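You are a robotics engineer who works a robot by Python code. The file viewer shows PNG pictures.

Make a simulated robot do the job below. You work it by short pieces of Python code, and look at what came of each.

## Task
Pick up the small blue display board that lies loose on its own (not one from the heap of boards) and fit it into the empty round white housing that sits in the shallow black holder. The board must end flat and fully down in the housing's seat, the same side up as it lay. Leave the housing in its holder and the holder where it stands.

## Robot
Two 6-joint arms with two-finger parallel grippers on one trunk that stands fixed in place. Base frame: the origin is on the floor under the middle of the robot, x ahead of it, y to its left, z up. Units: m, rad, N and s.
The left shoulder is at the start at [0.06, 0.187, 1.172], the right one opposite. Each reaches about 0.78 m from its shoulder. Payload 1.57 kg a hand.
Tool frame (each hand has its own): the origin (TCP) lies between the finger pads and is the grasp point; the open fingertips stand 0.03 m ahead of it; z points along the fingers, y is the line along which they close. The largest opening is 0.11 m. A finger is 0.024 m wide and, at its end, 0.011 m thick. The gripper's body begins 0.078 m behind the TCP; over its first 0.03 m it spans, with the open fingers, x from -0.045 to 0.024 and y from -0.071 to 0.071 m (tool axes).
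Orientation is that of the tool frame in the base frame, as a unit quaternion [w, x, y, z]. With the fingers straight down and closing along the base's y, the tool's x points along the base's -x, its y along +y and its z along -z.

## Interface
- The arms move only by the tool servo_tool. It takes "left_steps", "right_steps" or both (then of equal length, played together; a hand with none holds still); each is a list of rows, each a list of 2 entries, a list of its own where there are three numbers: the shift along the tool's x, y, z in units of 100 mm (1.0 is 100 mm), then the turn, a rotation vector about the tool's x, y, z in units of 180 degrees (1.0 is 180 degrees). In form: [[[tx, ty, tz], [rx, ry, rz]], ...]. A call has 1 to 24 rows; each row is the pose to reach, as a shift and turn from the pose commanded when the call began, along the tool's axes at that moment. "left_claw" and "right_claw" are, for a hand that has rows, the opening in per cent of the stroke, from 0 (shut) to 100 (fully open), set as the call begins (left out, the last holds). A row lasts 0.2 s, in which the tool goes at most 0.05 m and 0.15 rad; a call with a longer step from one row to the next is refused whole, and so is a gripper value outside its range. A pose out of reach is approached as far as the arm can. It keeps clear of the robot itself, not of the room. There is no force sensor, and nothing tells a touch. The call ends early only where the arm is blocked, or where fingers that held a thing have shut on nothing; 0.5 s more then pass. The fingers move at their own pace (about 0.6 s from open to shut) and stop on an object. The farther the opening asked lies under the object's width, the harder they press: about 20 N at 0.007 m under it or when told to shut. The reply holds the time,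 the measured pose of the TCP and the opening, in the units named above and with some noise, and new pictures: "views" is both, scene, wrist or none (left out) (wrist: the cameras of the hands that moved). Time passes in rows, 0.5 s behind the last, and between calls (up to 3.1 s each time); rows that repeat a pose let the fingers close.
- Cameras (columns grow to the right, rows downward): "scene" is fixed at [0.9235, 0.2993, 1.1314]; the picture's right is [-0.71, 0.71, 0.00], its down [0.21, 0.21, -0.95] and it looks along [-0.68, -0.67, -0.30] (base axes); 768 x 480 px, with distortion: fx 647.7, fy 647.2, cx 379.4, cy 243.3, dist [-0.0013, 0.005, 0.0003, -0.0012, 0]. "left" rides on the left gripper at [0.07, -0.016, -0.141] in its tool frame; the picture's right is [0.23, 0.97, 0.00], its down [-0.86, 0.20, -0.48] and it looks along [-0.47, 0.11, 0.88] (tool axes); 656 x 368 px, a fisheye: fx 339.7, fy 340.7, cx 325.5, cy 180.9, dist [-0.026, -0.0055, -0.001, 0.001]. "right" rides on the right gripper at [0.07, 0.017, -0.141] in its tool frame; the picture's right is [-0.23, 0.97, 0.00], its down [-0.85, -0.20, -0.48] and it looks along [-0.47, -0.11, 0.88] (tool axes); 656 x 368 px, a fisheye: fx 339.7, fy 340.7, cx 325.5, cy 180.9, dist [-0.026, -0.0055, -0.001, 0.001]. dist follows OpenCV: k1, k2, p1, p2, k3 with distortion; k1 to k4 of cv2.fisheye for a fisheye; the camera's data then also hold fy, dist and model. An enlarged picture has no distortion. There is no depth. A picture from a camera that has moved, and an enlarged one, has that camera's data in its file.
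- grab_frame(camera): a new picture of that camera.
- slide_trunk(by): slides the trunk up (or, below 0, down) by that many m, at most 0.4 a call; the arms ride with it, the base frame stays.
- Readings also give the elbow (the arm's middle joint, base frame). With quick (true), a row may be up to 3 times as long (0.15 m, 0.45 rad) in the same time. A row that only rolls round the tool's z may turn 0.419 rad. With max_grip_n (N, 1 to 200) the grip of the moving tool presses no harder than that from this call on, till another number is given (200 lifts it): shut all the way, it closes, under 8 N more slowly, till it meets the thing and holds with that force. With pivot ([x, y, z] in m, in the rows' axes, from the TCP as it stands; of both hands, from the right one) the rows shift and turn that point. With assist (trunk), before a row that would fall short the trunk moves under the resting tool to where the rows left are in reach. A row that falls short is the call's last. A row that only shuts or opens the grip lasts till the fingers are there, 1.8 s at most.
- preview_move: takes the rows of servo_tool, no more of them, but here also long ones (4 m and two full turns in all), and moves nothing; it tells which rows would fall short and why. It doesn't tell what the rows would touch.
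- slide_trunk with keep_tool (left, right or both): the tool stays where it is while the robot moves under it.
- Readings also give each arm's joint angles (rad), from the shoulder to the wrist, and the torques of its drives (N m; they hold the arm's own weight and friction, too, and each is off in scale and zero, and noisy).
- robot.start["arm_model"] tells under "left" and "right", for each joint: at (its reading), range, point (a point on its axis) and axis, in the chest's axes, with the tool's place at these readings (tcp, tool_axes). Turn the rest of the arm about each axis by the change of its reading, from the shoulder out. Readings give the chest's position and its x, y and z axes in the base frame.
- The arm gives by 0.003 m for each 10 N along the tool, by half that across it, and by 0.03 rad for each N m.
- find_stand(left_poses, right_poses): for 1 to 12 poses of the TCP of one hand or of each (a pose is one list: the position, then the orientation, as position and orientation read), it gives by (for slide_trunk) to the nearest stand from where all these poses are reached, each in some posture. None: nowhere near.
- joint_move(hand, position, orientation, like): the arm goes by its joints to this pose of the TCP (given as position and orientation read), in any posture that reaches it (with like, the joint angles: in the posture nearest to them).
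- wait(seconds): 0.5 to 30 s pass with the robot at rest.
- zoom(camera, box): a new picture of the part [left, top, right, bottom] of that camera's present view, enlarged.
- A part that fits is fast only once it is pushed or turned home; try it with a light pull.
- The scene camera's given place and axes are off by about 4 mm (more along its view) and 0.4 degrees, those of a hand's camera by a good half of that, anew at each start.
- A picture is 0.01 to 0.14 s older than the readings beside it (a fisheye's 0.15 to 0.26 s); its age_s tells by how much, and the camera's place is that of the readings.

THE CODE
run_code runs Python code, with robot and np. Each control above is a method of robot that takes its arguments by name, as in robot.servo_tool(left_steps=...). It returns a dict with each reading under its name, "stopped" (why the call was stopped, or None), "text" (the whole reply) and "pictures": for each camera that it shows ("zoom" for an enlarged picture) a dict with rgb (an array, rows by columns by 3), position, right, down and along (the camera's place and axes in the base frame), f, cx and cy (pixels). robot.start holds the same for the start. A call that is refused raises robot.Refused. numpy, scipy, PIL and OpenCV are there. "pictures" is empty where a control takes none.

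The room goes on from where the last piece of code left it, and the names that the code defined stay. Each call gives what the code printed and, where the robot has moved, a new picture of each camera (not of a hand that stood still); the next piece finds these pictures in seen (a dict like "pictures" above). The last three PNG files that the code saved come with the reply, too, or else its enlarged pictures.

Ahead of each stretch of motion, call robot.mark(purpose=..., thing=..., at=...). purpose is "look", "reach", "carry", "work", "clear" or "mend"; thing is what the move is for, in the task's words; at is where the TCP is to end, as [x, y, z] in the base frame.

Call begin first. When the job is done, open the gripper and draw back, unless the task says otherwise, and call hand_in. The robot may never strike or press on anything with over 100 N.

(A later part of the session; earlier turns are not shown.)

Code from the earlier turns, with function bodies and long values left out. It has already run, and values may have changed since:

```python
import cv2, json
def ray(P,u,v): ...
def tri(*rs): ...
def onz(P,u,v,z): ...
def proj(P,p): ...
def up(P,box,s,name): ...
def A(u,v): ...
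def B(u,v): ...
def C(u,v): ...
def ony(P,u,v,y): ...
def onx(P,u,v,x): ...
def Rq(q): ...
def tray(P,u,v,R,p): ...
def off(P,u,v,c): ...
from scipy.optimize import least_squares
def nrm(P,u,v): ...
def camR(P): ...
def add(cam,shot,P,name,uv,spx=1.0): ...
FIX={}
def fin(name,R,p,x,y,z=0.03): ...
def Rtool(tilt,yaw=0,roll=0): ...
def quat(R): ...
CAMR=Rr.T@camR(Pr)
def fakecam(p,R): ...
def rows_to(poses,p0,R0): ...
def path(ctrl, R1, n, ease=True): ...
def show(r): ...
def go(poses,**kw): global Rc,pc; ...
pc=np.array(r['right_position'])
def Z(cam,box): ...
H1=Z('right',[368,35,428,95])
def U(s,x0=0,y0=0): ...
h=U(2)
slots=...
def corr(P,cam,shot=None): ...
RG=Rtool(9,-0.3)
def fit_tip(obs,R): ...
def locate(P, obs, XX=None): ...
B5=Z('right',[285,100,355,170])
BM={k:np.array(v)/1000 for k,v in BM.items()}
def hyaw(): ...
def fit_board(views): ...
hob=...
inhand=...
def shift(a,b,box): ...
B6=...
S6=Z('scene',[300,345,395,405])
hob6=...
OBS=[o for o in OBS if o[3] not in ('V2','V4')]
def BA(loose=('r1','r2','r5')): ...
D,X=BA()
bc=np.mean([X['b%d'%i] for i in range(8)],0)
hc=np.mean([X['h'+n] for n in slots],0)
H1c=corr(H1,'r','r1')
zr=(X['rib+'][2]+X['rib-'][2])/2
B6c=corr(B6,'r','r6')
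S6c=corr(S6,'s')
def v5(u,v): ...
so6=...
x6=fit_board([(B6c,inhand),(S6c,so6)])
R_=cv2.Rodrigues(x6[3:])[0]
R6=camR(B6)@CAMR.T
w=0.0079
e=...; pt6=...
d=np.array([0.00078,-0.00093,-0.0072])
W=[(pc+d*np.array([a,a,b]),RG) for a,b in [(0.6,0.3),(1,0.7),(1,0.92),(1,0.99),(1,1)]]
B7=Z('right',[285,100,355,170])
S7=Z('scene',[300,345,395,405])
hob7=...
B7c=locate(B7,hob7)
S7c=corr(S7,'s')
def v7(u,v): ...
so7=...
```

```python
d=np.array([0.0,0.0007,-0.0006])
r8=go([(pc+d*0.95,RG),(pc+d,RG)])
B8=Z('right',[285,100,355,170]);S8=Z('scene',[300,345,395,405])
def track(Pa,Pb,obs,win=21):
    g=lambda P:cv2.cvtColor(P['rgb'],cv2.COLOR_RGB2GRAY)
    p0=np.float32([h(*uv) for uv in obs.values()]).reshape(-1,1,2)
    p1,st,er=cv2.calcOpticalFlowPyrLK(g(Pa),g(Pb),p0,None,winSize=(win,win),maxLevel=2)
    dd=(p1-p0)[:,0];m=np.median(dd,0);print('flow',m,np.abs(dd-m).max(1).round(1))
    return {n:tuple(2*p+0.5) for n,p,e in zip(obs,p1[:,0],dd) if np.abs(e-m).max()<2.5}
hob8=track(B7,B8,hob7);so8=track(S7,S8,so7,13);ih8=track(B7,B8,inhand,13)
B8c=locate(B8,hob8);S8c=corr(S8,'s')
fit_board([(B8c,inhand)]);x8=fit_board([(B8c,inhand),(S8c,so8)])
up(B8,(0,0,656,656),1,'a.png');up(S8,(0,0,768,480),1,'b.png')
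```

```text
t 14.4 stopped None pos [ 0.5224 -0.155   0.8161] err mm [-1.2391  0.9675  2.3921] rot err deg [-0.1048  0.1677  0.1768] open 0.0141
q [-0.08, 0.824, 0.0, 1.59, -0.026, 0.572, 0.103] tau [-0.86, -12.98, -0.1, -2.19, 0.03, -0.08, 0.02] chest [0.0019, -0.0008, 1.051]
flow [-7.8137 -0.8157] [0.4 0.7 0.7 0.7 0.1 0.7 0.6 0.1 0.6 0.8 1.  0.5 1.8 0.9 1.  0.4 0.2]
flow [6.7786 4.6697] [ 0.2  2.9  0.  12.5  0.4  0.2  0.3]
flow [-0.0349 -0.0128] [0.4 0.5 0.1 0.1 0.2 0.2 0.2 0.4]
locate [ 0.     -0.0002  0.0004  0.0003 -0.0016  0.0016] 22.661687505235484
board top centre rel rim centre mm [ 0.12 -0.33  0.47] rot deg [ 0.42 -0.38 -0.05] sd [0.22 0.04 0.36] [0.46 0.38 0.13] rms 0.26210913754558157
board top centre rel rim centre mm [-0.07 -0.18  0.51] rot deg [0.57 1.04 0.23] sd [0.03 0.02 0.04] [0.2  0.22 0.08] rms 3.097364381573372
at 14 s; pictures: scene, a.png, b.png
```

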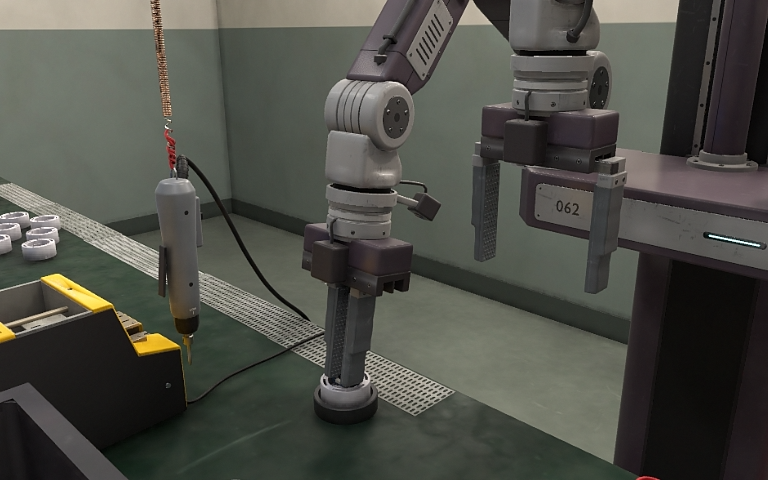

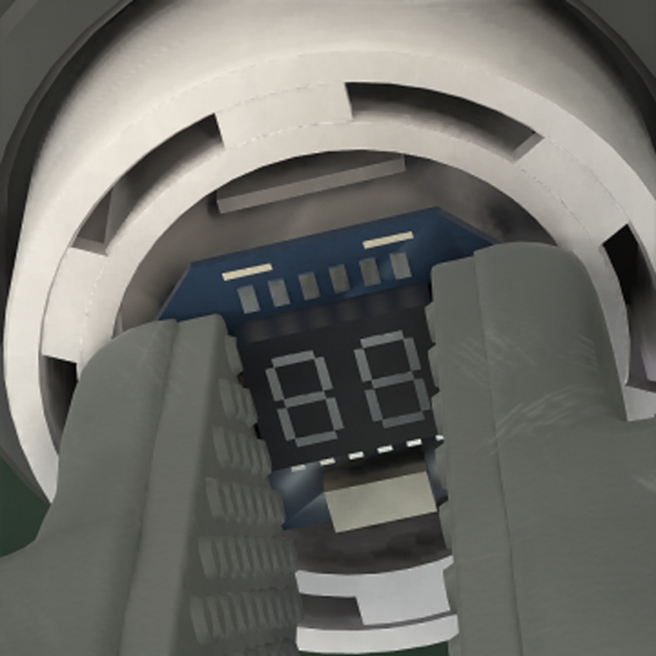

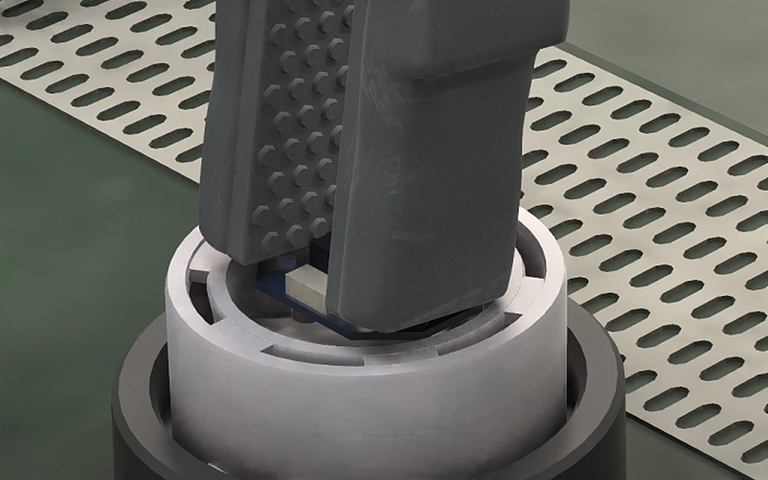

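```python
r9=robot.wait(seconds=0.5);show(r9)
B9=Z('right',[285,100,355,170]);S9=Z('scene',[300,345,395,405])
def tshift(Pa,Pb,box,m=25):
    g=lambda P:cv2.cvtColor(P['rgb'],cv2.COLOR_RGB2GRAY).astype(np.float32)
    T=g(Pa)[box[1]:box[3],box[0]:box[2]];I=g(Pb)[box[1]-m:box[3]+m,box[0]-m:box[2]+m]
    c=cv2.matchTemplate(I,T,cv2.TM_CCOEFF_NORMED);j,i=np.unravel_index(c.argmax(),c.shape)
    sp=lambda a,b,c_:0.5*(a-c_)/(a-2*b+c_)
    return np.array([i-m+sp(*c[j,i-1:i+2]),j-m+sp(*c[j-1:j+2,i])]),c.max()
def measure(Bn,Sn):
    s,q=tshift(S7,Sn,(262,200,335,300));print('scene shift',s,q,'housing',tshift(S7,Sn,(240,345,480,400)))
    Bc=locate(Bn,track(B7,Bn,hob7));so={n:tuple(np.array(uv)+2*s) for n,uv in so7.items()}
    fit_board([(Bc,inhand)]);return fit_board([(Bc,inhand),(corr(Sn,'s'),so)])
x9=measure(B9,S9)
up(B9,(0,0,656,656),1,'a.png')
```

```text
t 14.9 stopped None pos [ 0.5224 -0.1549  0.8161] err mm [-1.2391  1.0675  2.3921] rot err deg [-0.1048  0.1677  0.1768] open 0.0141
q [-0.08, 0.824, 0.0, 1.59, -0.026, 0.574, 0.103] tau [-0.89, -12.33, 0.08, -2.33, 0.21, 0.01, -0.01] chest [0.002, -0.0009, 1.051]
scene shift [7.166  4.5905] 0.9860882 housing (array([0.5691, 0.3866]), np.float32(0.9672881))
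flow [-16.3925   9.877 ] [0.5 1.2 0.9 1.  0.3 0.6 1.  0.  0.8 0.8 2.1 0.3 2.2 1.4 1.4 0.4 0.4]
locate [-0.0003  0.0005 -0.0001  0.0006 -0.0015  0.0016] 30.457648496871037
board top centre rel rim centre mm [-0.26  0.42 -0.12] rot deg [ 0.43 -0.35 -0.04] sd [0.22 0.04 0.36] [0.46 0.38 0.13] rms 0.26210913754580356
board top centre rel rim centre mm [-0.36  0.44  0.02] rot deg [-0.03 -0.35 -0.11] sd [0.03 0.02 0.03] [0.17 0.21 0.08] rms 0.4946751002040887
at 15 s; pictures: scene, a.png
```

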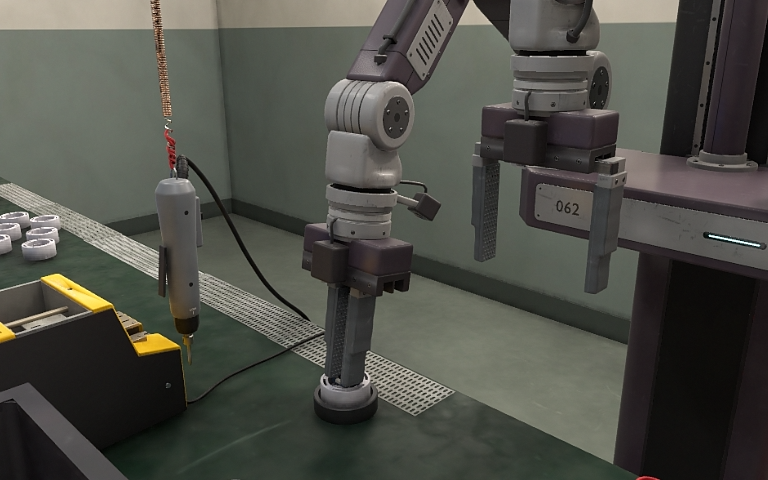

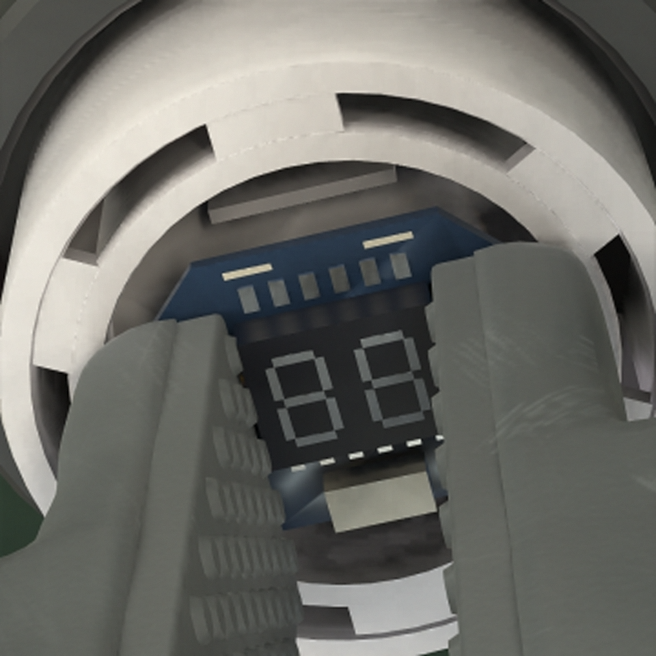

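```python
print([tshift(S6,S9,bx)[0] for bx in [(150,250,200,340),(540,250,590,340),(560,60,740,160)]])
d=np.array([0.0004,-0.0002,0.0])
r10=go([(pc+d,RG)]*3)
B10=Z('right',[285,100,355,170]);S10=Z('scene',[300,345,395,405])
x10=measure(B10,S10)
print([tshift(S6,S10,bx)[0] for bx in [(150,250,200,340),(540,250,590,340),(560,60,740,160)]])
up(B10,(0,0,656,656),1,'a.png')
```

```text
[array([0.2716, 0.108 ]), array([0.2568, 0.1199]), array([-0.0011,  0.001 ])]
t 15.6 stopped None pos [ 0.5219 -0.1554  0.8145] err mm [-2.1391  0.7675  0.7921] rot err deg [0.0094 0.1674 0.1858] open 0.0141
q [-0.079, 0.826, 0.0, 1.585, -0.024, 0.578, 0.099] tau [0.03, -13.07, -0.06, -2.27, 0.0, -0.31, -0.04] chest [0.002, -0.0007, 1.051]
scene shift [1.3976 5.948 ] 0.98923373 housing (array([0.0275, 0.2238]), np.float32(0.9720306))
flow [-16.7657   0.0936] [0.7 1.9 1.3 1.5 0.2 1.3 1.1 0.1 1.3 1.6 1.9 1.2 3.2 2.  2.  0.8 0.6]
locate [-0.0003  0.0002 -0.0003  0.0006 -0.001   0.0001] 18.685871388798706
board top centre rel rim centre mm [ 0.46  0.29 -0.02] rot deg [ 0.4  -0.36 -0.04] sd [0.22 0.05 0.36] [0.46 0.38 0.13] rms 0.26210913754566534
board top centre rel rim centre mm [0.43 0.28 0.03] rot deg [ 0.03 -0.55 -0.12] sd [0.03 0.02 0.03] [0.17 0.21 0.08] rms 0.3764150570797924
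[array([0.0166, 0.0955]), array([0.0393, 0.0334]), array([-0.0011,  0.0009])]
at 16 s; pictures: scene, a.png
```

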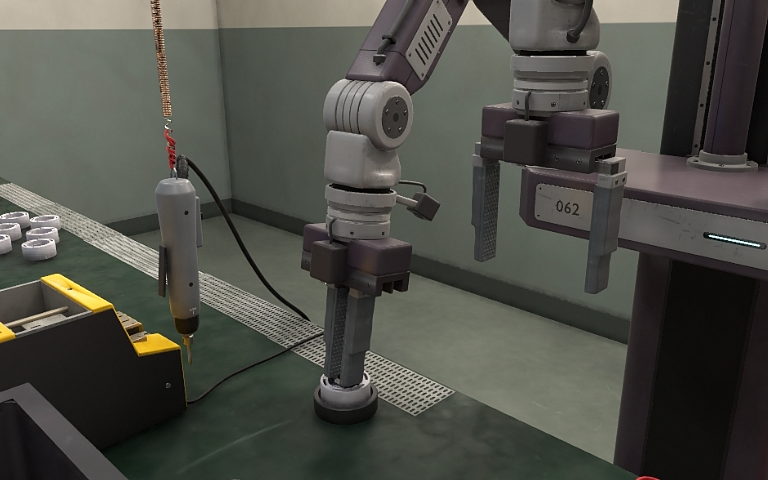

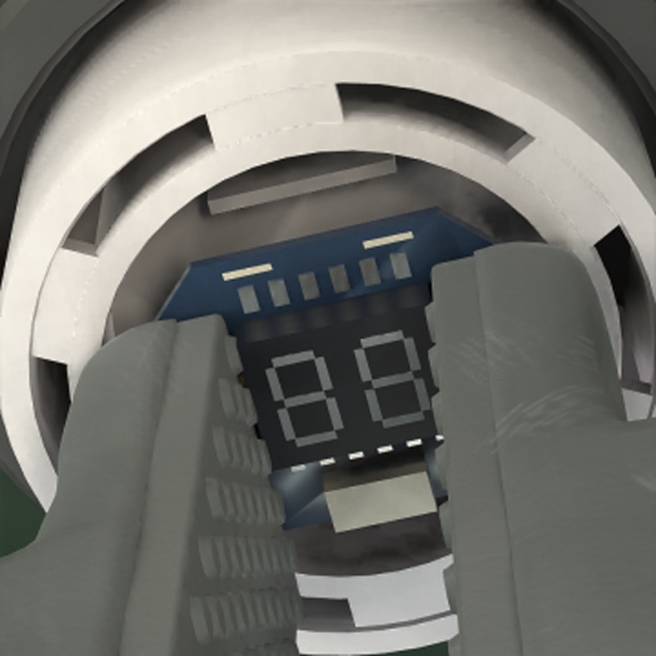

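```python
d=np.array([-0.00022,-0.0001,0.0001])
r11=go([(pc+d,RG)]*3)
B11=Z('right',[285,100,355,170]);S11=Z('scene',[300,345,395,405])
x11=measure(B11,S11)
up(B11,(0,0,656,656),1,'a.png')
```

```text
t 16.3 stopped None pos [ 0.5218 -0.1555  0.8144] err mm [-2.0191  0.7675  0.5921] rot err deg [0.0091 0.0532 0.1858] open 0.0141
q [-0.079, 0.824, 0.0, 1.587, -0.024, 0.574, 0.099] tau [0.73, -12.14, 0.05, -1.86, 0.01, 0.2, -0.11] chest [0.0019, -0.0007, 1.051]
scene shift [0.9745 5.8928] 0.9943584 housing (array([0.1101, 0.3268]), np.float32(0.96683156))
flow [-14.9913  -0.7537] [1.4 2.2 1.6 1.7 0.5 1.7 1.5 0.4 1.2 1.5 2.3 1.3 3.3 2.2 2.1 0.4 0.9]
locate [-0.0001  0.0002 -0.0003  0.0007 -0.0011  0.0005] 18.611529334753744
board top centre rel rim centre mm [ 0.57  0.14 -0.15] rot deg [ 0.42 -0.45 -0.06] sd [0.22 0.04 0.36] [0.46 0.38 0.13] rms 0.2621091375455842
board top centre rel rim centre mm [0.46 0.16 0.03] rot deg [ 0.02 -0.44 -0.12] sd [0.03 0.02 0.03] [0.17 0.21 0.08] rms 0.4503434717538177
at 16 s; pictures: scene, a.png
```

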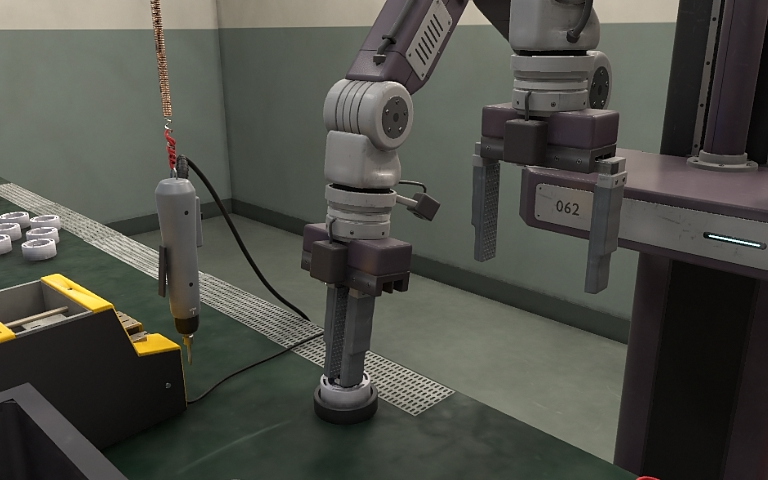

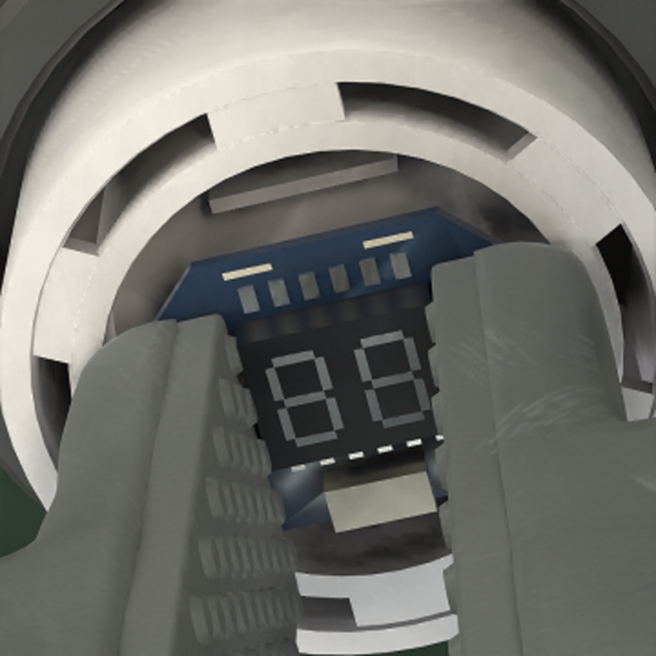

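```python
d=np.array([-0.00015,0.0,0.0004])
r12=go([(pc+d,RG)]*3)
B12=Z('right',[285,100,355,170]);S12=Z('scene',[300,345,395,405])
x12=measure(B12,S12)
up(B12,(0,0,656,656),1,'a.png')
```

```text
t 17.0 stopped None pos [ 0.5206 -0.1553  0.8155] err mm [-3.0691  0.9675  1.2921] rot err deg [0.0094 0.1674 0.1858] open 0.0141
q [-0.077, 0.822, 0.0, 1.59, -0.024, 0.574, 0.098] tau [-0.28, -12.61, -0.11, -2.77, -0.12, -0.12, 0.04] chest [0.002, -0.0008, 1.051]
scene shift [3.928  2.3936] 0.98793316 housing (array([0.3141, 0.2164]), np.float32(0.9780273))
flow [-9.9816  7.9878] [0.4 1.3 0.9 1.1 0.  1.7 1.2 0.2 0.8 1.  1.6 0.5 1.6 0.7 0.8 0.5 0.5]
locate [-0.0007  0.0009 -0.      0.001  -0.0011  0.0002] 26.528438595011806
board top centre rel rim centre mm [-0.21 -0.07 -0.13] rot deg [ 0.53 -0.4  -0.06] sd [0.22 0.04 0.36] [0.46 0.38 0.13] rms 0.2621091375454623
board top centre rel rim centre mm [-0.34 -0.06  0.1 ] rot deg [ 0.03 -0.46 -0.18] sd [0.03 0.02 0.03] [0.17 0.21 0.08] rms 0.39293020352172564
at 17 s; pictures: scene, a.png
```

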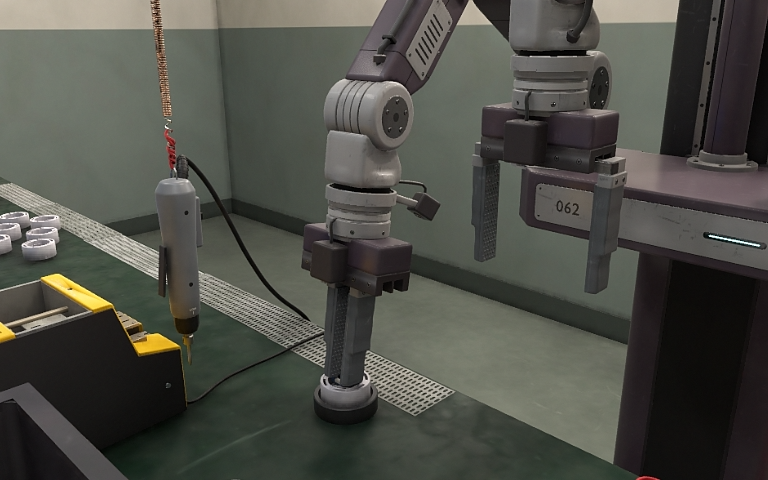

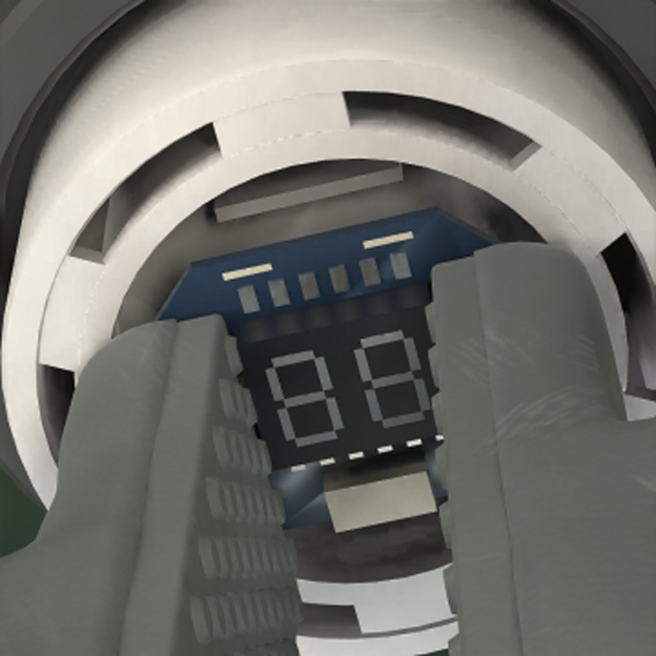

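```python
r13=go([(pc,RG)],right_claw=18)
B13=Z('right',[285,100,355,170]);S13=Z('scene',[300,345,395,405])
up(B13,(0,0,656,656),2,'a.png');up(S13,(0,0,768,480),2,'b.png')
```

```text
t 17.6 stopped None pos [ 0.5209 -0.1549  0.8156] err mm [-2.7691  1.3675  1.3921] rot err deg [0.0097 0.2817 0.1857] open 0.0203
q [-0.079, 0.824, 0.0, 1.587, -0.023, 0.578, 0.098] tau [-0.32, -12.87, 0.07, -2.65, -0.03, -0.22, -0.02] chest [0.002, -0.0008, 1.051]
at 18 s; pictures: scene, right, a.png, b.png
```

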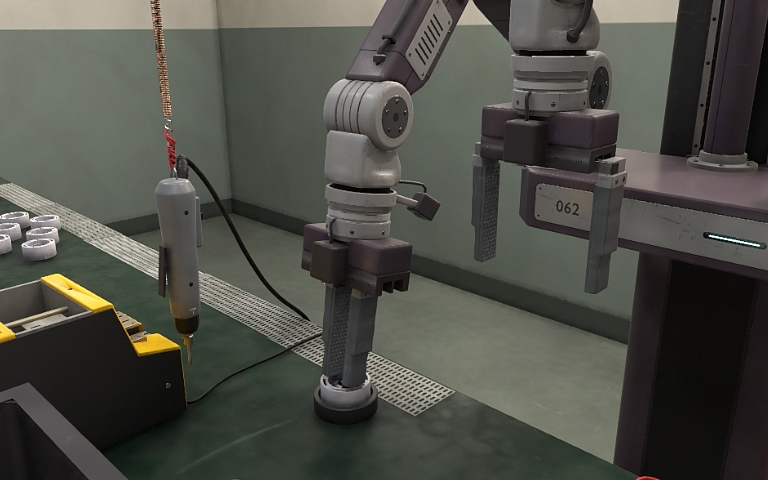

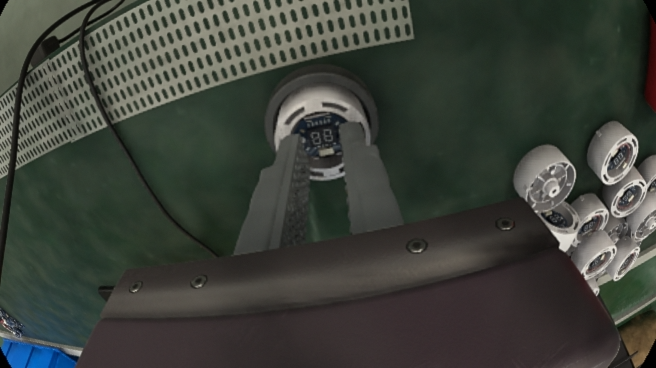

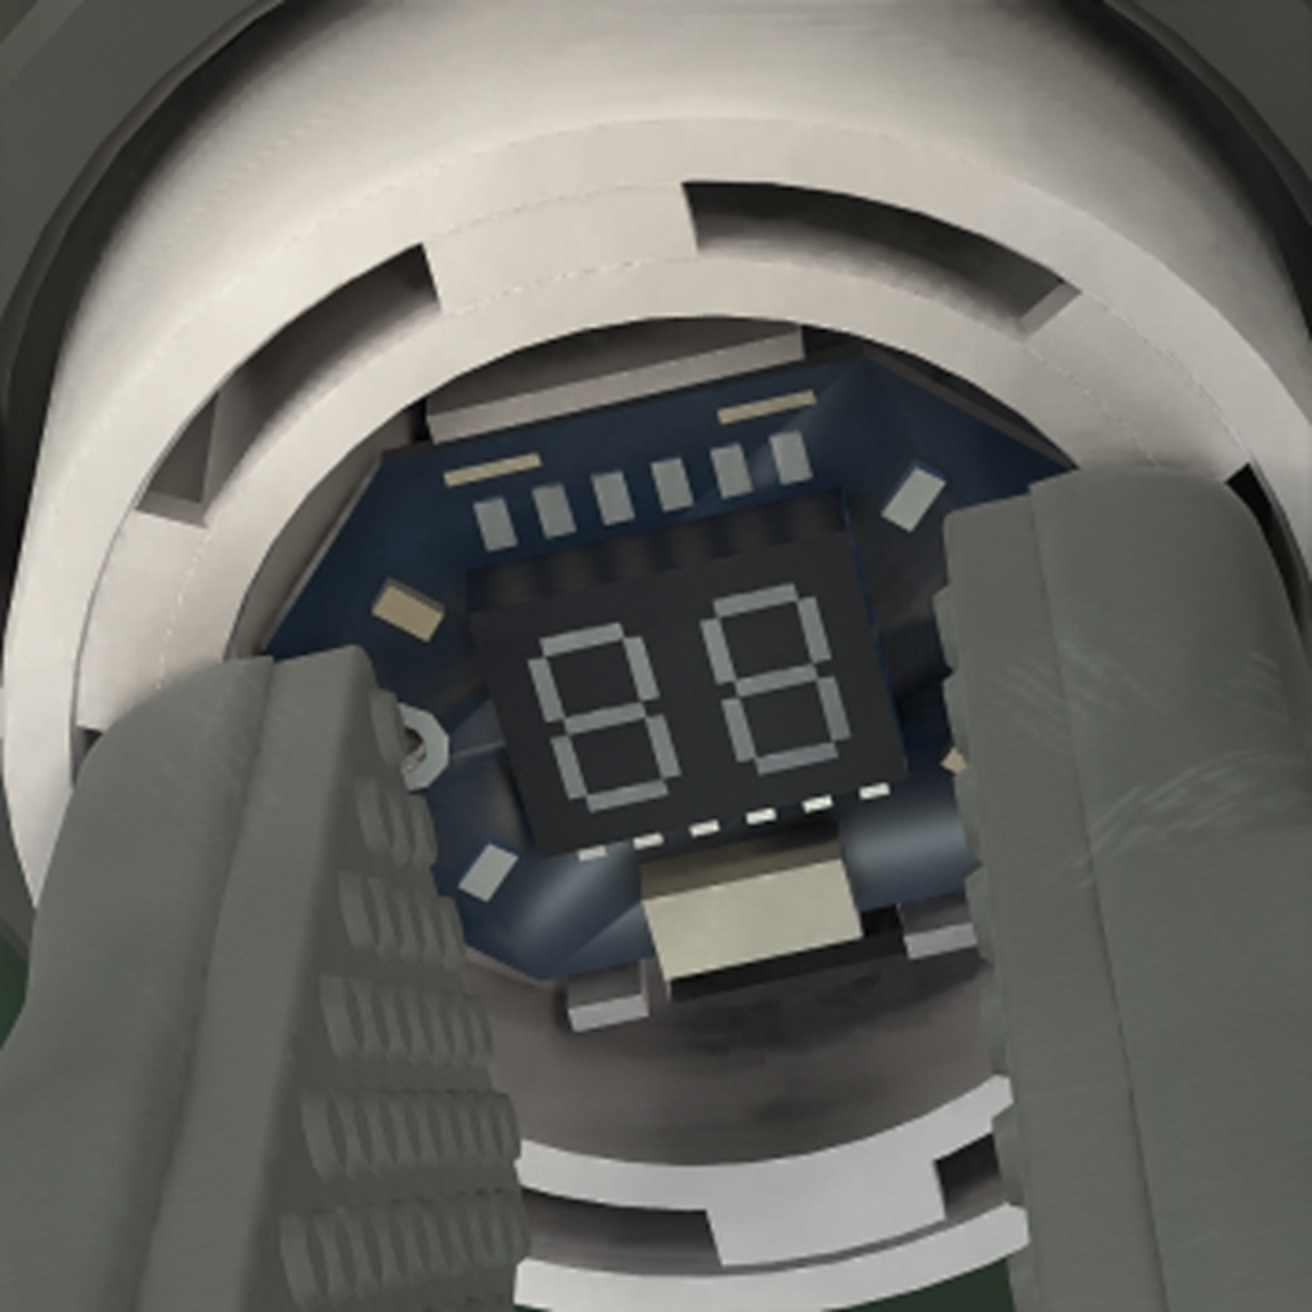

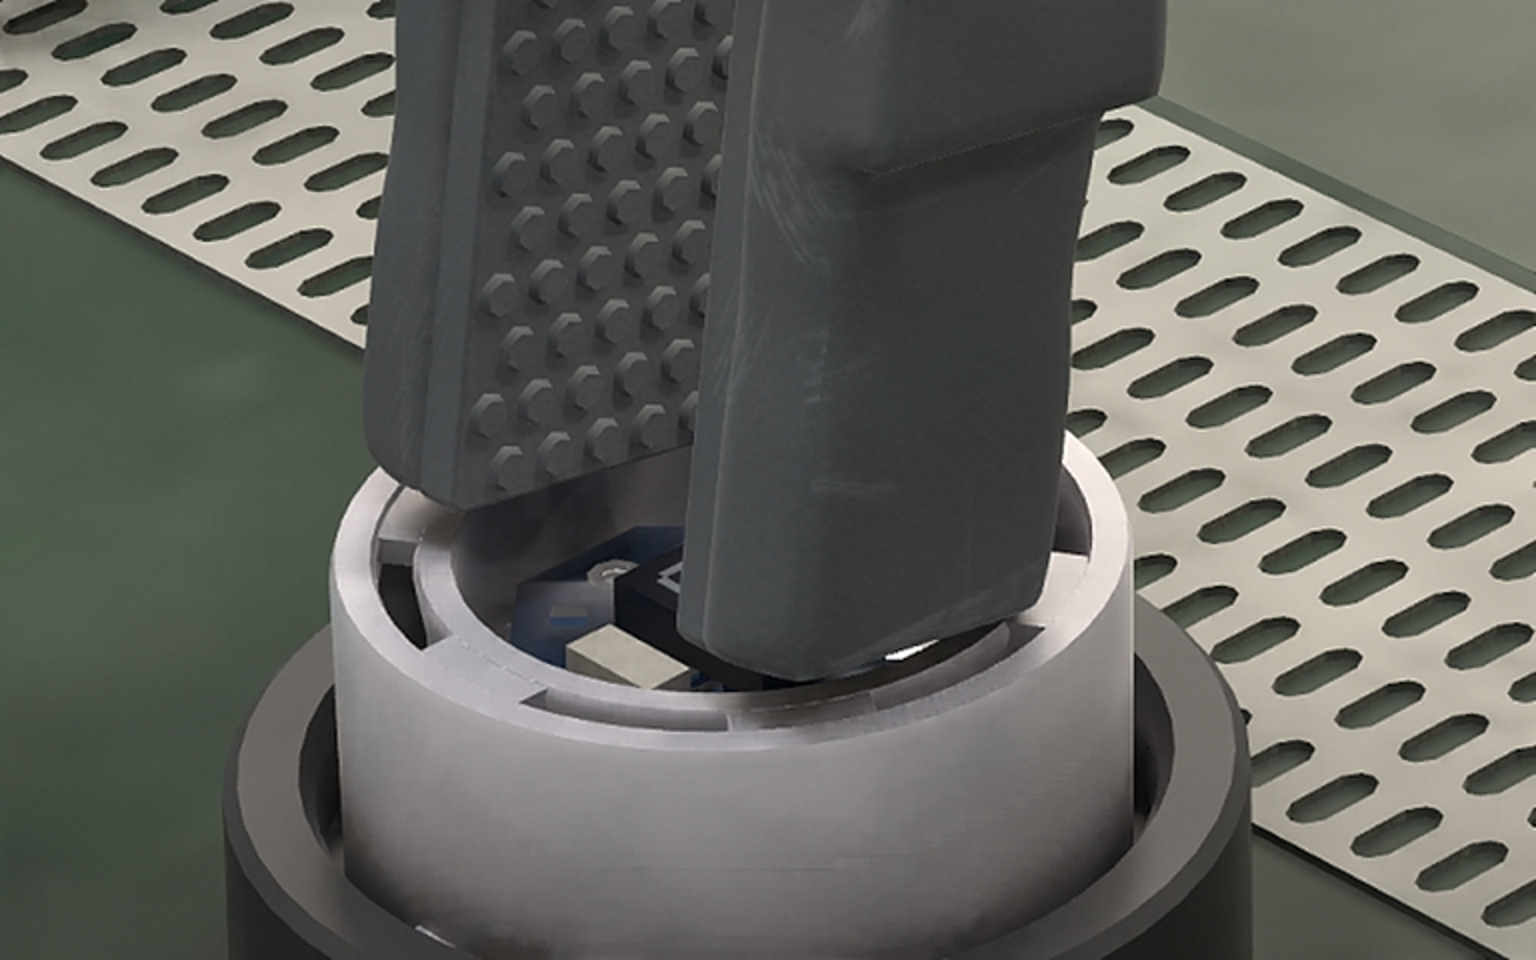

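```python
hob13={'hA1o':(133,510),'hA1i':(207,527),'hA2o':(424,242),'hA2i':(443,314),'hB1o':(681,182),'hB1i':(697,257),'hB2i':(1023,342),'hB2o':(1079,290),'hC1o':(1247,462),'hF2o':(77,725),'hE1o':(721,1265),'hE1i':(706,1210),'hD2i':(933,1159),'hD2o':(945,1217),'rib+':(801,343),'rib-':(431,429)}
B13c=locate(B13,hob13);S13c=corr(S13,'s')
ob={'b0':(861,355),'b7':(384,462),'m+':(766,406),'m-':(493,469),'c0':(842,857),'c1':(862,935),'c2':(666,979),'c3':(643,900),'b4':(543,980),'d1':(904,775),'d2':(538,856)}
os_={'b5':(517,584),'b6':(636,526),'c2':(566,645),'c3':(612,624),'c0':(691,667),'c1':(647,690),'d2':(614,586),'o-':(612,574)}
fit_board([(B13c,ob)]);x13=fit_board([(B13c,ob),(S13c,os_)])
# board thickness from the earlier held view
P=S6c;top=hc+x6[:3]+cv2.Rodrigues(x6[3:])[0]@BM['b3'];pxmm=(proj(P,top-[0,0,0.001])-proj(P,top))[1]
print('thickness mm',(603-563)/5/pxmm,'post top',(X['post-']-hc)*1000)
print('post+ from two close views',(tri(ray(corr(H1,'r','r1'),*h(910,569)),ray(corr(B5,'r','r5'),*h(989,445)))[0]-hc)*1000,(tri(ray(corr(H1,'r','r1'),*h(910,569)),ray(corr(B5,'r','r5'),*h(992,447)))[0]-hc)*1000)
up(S13,(235,245,375,355),8,'a.png');up(S6,(235,245,375,355),8,'b.png')
```

```text
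locate [-0.001   0.0006  0.0002  0.0009 -0.0011  0.0002] 23.543809909628003
board top centre rel rim centre mm [ 0.17 -0.08 -6.74] rot deg [ 0.62 -0.17 -0.05] sd [0.18 0.04 0.31] [0.32 0.3  0.1 ] rms 0.46772611321446145
board top centre rel rim centre mm [ 0.17 -0.03 -6.84] rot deg [ 0.68  0.32 -0.02] sd [0.02 0.01 0.04] [0.18 0.17 0.07] rms 1.4685293141403657
thickness mm 1.1603210459556779 post top [ -0.0606 -11.902   -8.3062]
post+ from two close views [ 0.0959 11.8908 -8.9548] [ 0.1502 11.9439 -8.9507]
at 18 s; pictures: a.png, b.png
```

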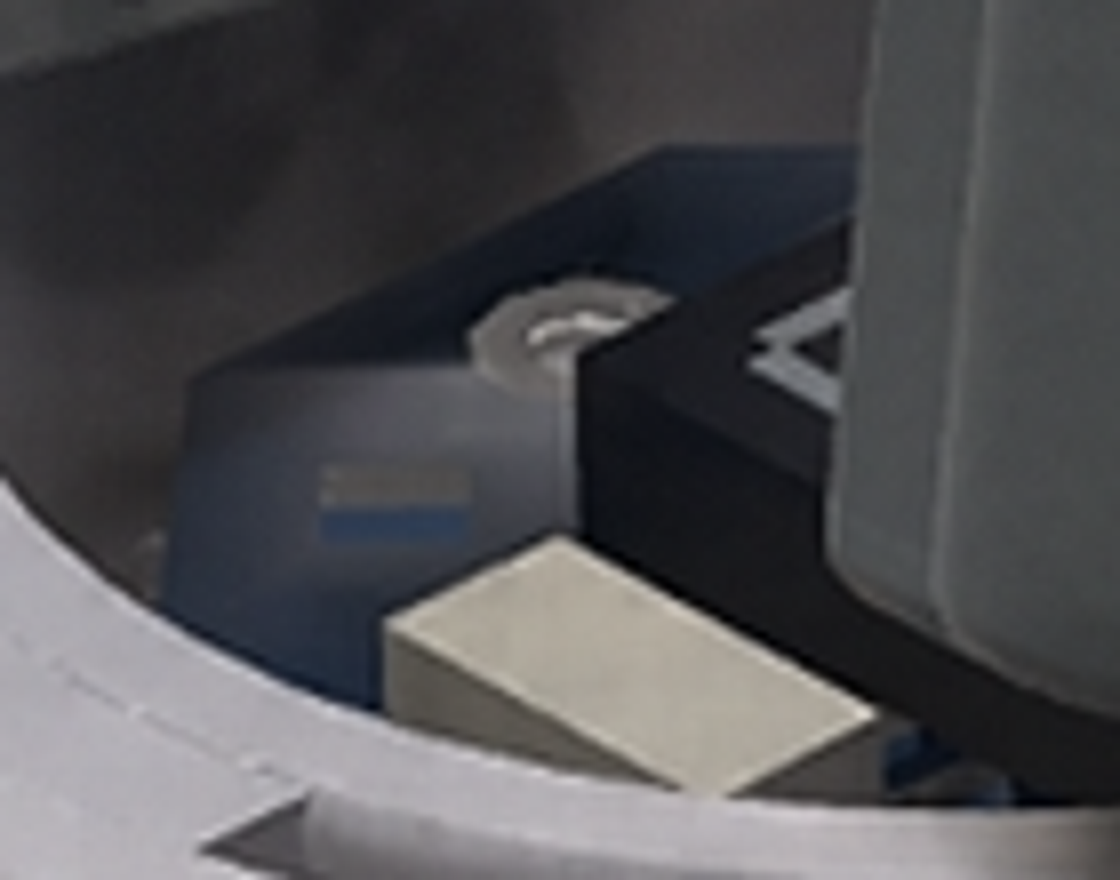

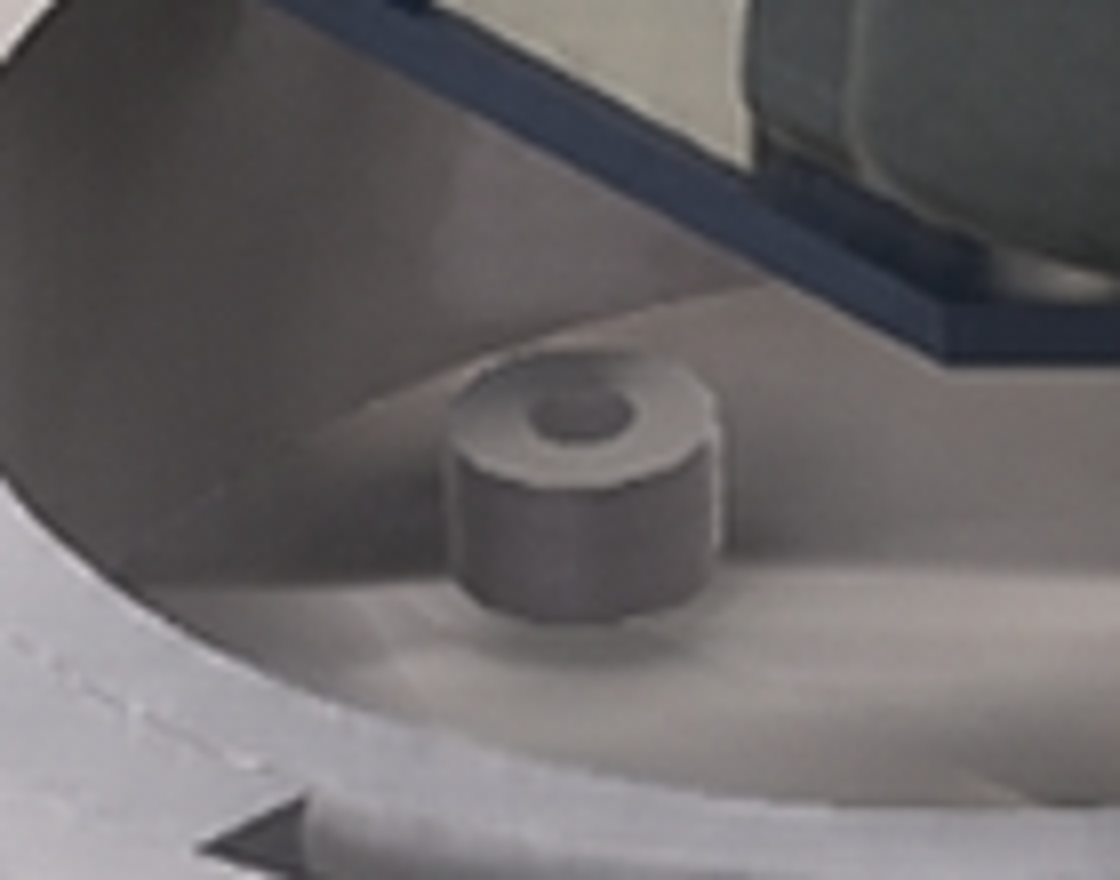

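```python
TIP=np.array([0,0,0.03]);tip0=pc+RG@TIP
RV=Rtool(0.2,-0.3)
tipv=tip0+np.array([-0.003,-0.0001,0.0])
robot.mark(purpose='work',thing='small blue display board',at=list(map(float,tipv-RV@TIP+[0,0,-0.007])))
W=[]
for s,dz in [(0.2,0.0012),(0.55,0.0012),(0.85,0.0006),(0.99,0.0),(1,0)]:
    R=Rtool(9-8.8*s,-0.3);W.append((tip0+(tipv-tip0)*s+[0,0,dz]-R@TIP,R))
r14=go(W,right_claw=0,max_grip_n=15)
B14=Z('right',[285,100,355,170]);S14=Z('scene',[300,345,395,405])
up(B14,(0,0,656,656),2,'a.png');up(S14,(0,0,768,480),2,'b.png')
```

```text
t 18.7 stopped None pos [ 0.5237 -0.1559  0.8149] err mm [-1.5574  0.4915  0.323 ] rot err deg [ 0.1144 -0.1441  0.1856] open 0.0003
q [-0.07, 0.923, 0.0, 1.351, 0.0, 0.857, 0.072] tau [-0.12, -13.37, 0.06, -2.89, 0.04, 0.0, -0.03] chest [0.0022, -0.0008, 1.051]
at 19 s; pictures: scene, right, a.png, b.png
```

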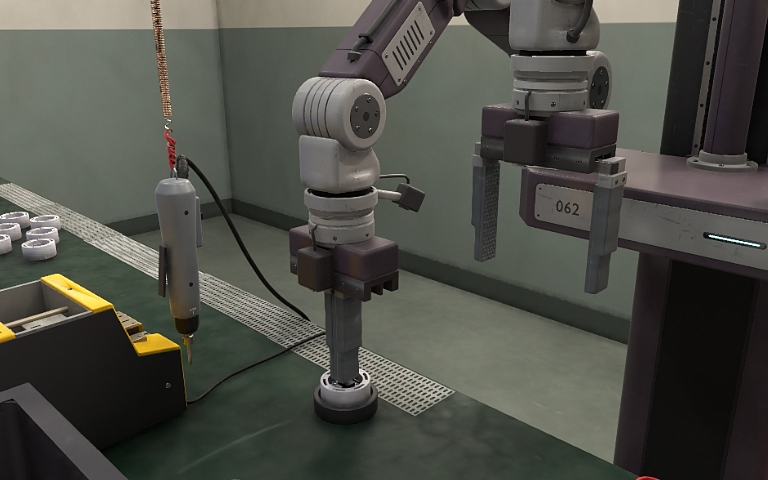

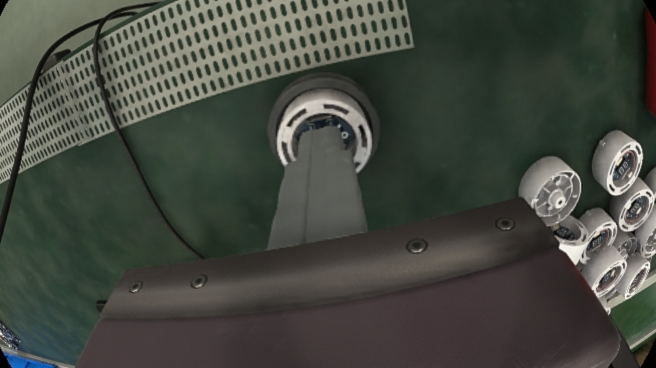

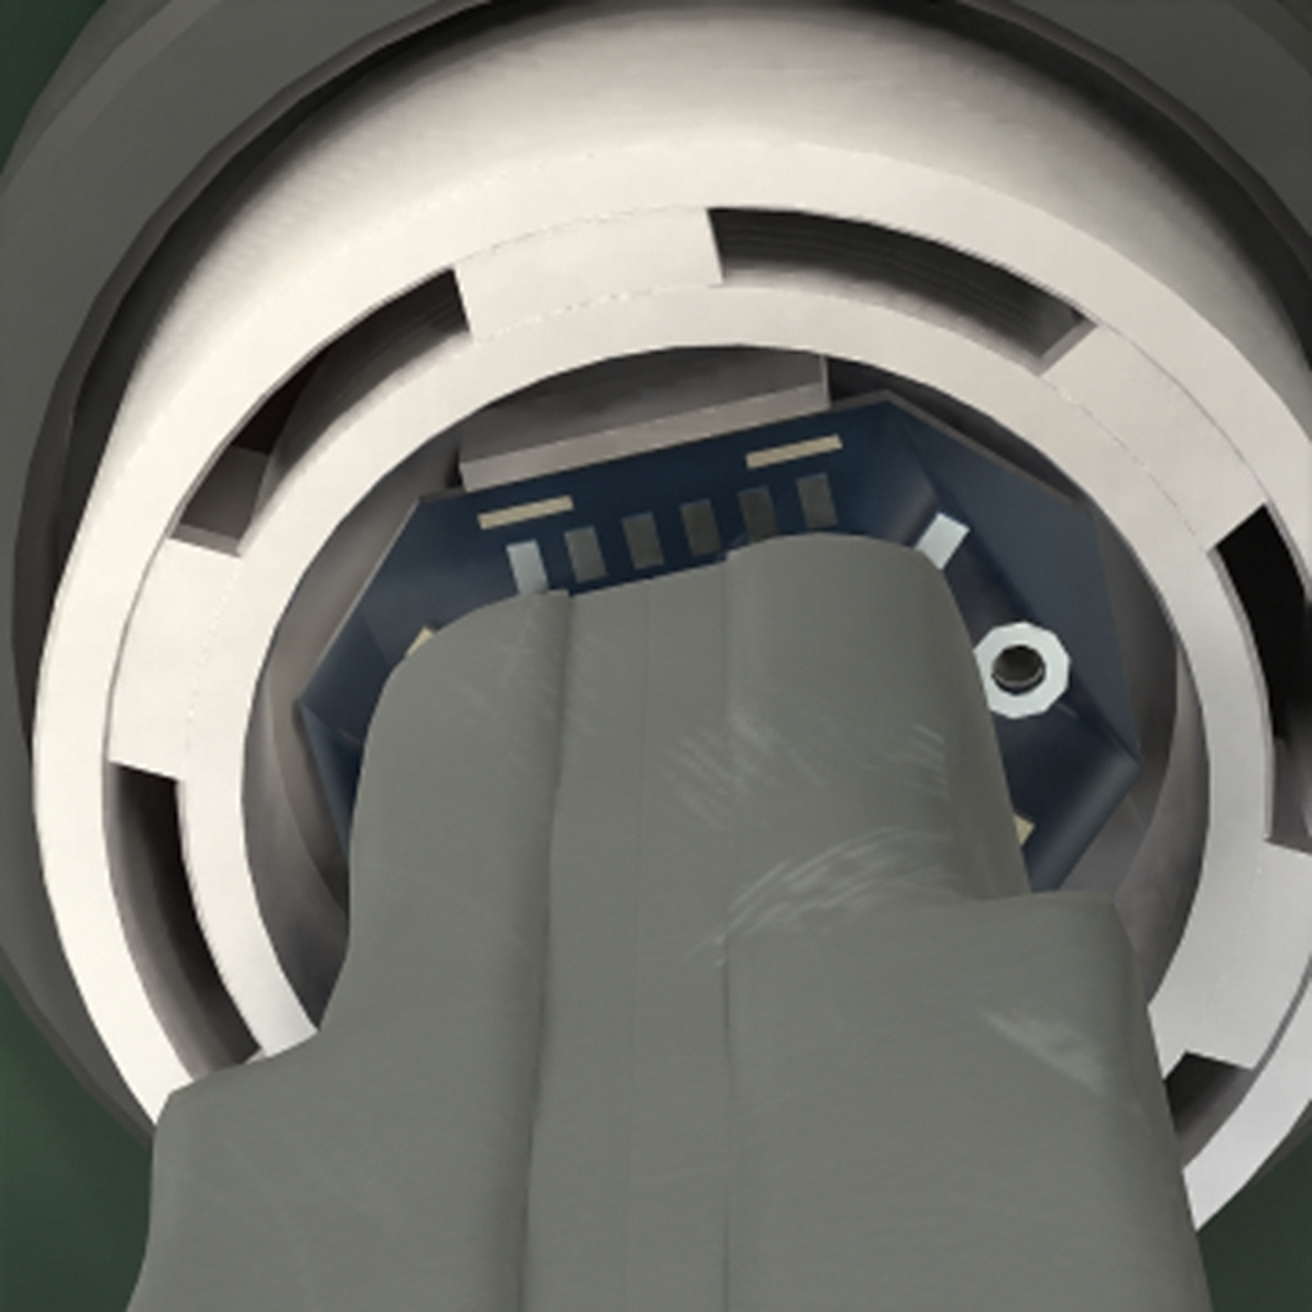

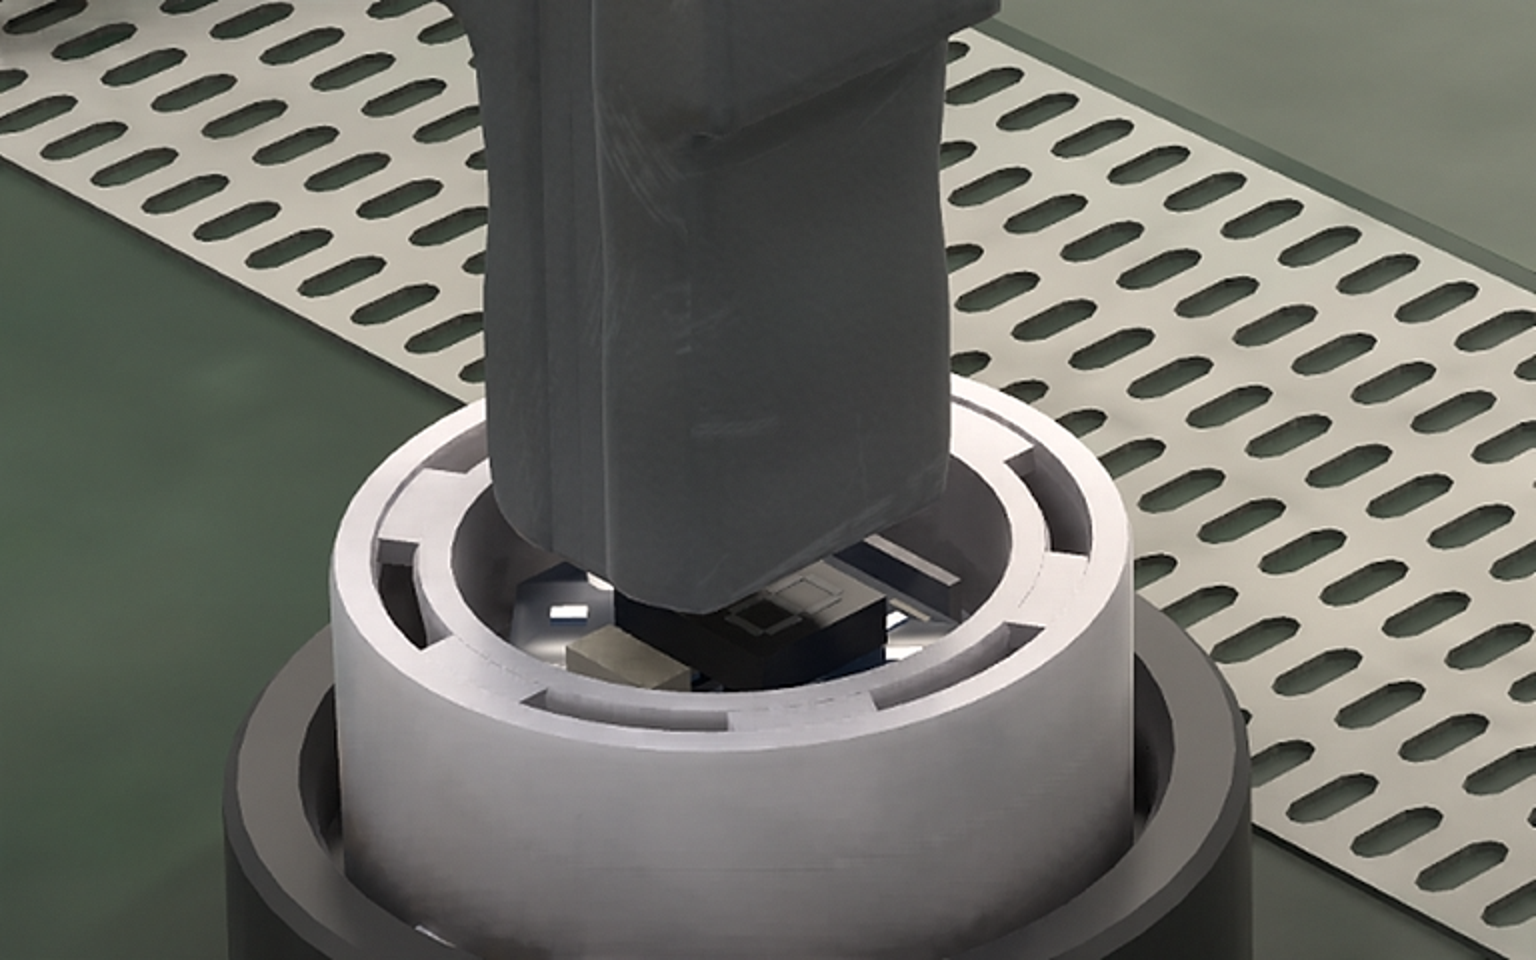

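```python
hob14={'hA1o':(167,538),'hA1i':(240,557),'hA2o':(454,266),'hA2i':(472,342),'hB1o':(707,208),'hB1i':(722,283),'hB2i':(1042,376),'hB2o':(1097,324),'hC1o':(1266,503),'hC1i':(1208,551),'hC2i':(1267,840),'hF2o':(110,760),'hF2i':(181,780),'hD1i':(1184,1053),'hD1o':(1254,1070),'rib+':(826,396),'rib-':(462,478)}
B14c=locate(B14,hob14);S14c=corr(S14,'s');R14=camR(B14)@CAMR.T
pt14,e=fit_tip([(B14c,h(648,577),(0.0116,0,0.03)),(S14c,h(579,566),(-0.0116,0,0.03))],R14)
t14=pt14+R14@TIP-hc;print(t14*1000,e)
if np.linalg.norm(t14[:2])<0.0022 and 0<t14[2]<0.004:
    d=np.array([-0.7*t14[0],-0.5*t14[1],-0.0050-t14[2]])
    W=[(pc+d*np.array([a,a,b]),RV) for a,b in [(0.8,0.3),(1,0.55),(1,0.72),(1,0.87),(1,1),(1,1)]]
    r15=go(W)
    B15=Z('right',[285,100,355,170]);S15=Z('scene',[300,345,395,405])
    print('finger',tshift(S14,S15,(260,100,440,240),60),'connector',tshift(S14,S15,(262,300,300,330),5),'housing',tshift(S14,S15,(150,250,200,340)))
    up(B15,(0,0,656,656),1,'a.png');up(S15,(0,0,768,480),2,'b.png')
```

```text
locate [-0.0004  0.0001  0.0001 -0.001  -0.0008  0.0027] 42.86978832934338
[ 0.8243 -0.5471  3.2685] [0.00034193978497310695, 0.00034193978497306456]
t 20.0 stopped None pos [ 0.5236 -0.1551  0.8103] err mm [-1.0804  1.018   3.9914] rot err deg [-0.0005 -0.2584  0.1854] open 0.0003
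q [-0.072, 0.935, 0.0, 1.356, -0.002, 0.84, 0.073] tau [-0.79, -11.34, 0.23, -2.23, 0.25, -0.05, 0.02] chest [0.0007, -0.0011, 1.052]
finger (array([10.4649, 42.0718]), np.float32(0.8808732)) connector (array([-0.1038, -1.4561]), np.float32(0.38399577)) housing (array([0.018 , 0.0525]), np.float32(0.9993283))
at 20 s; pictures: scene, right, a.png, b.png
```

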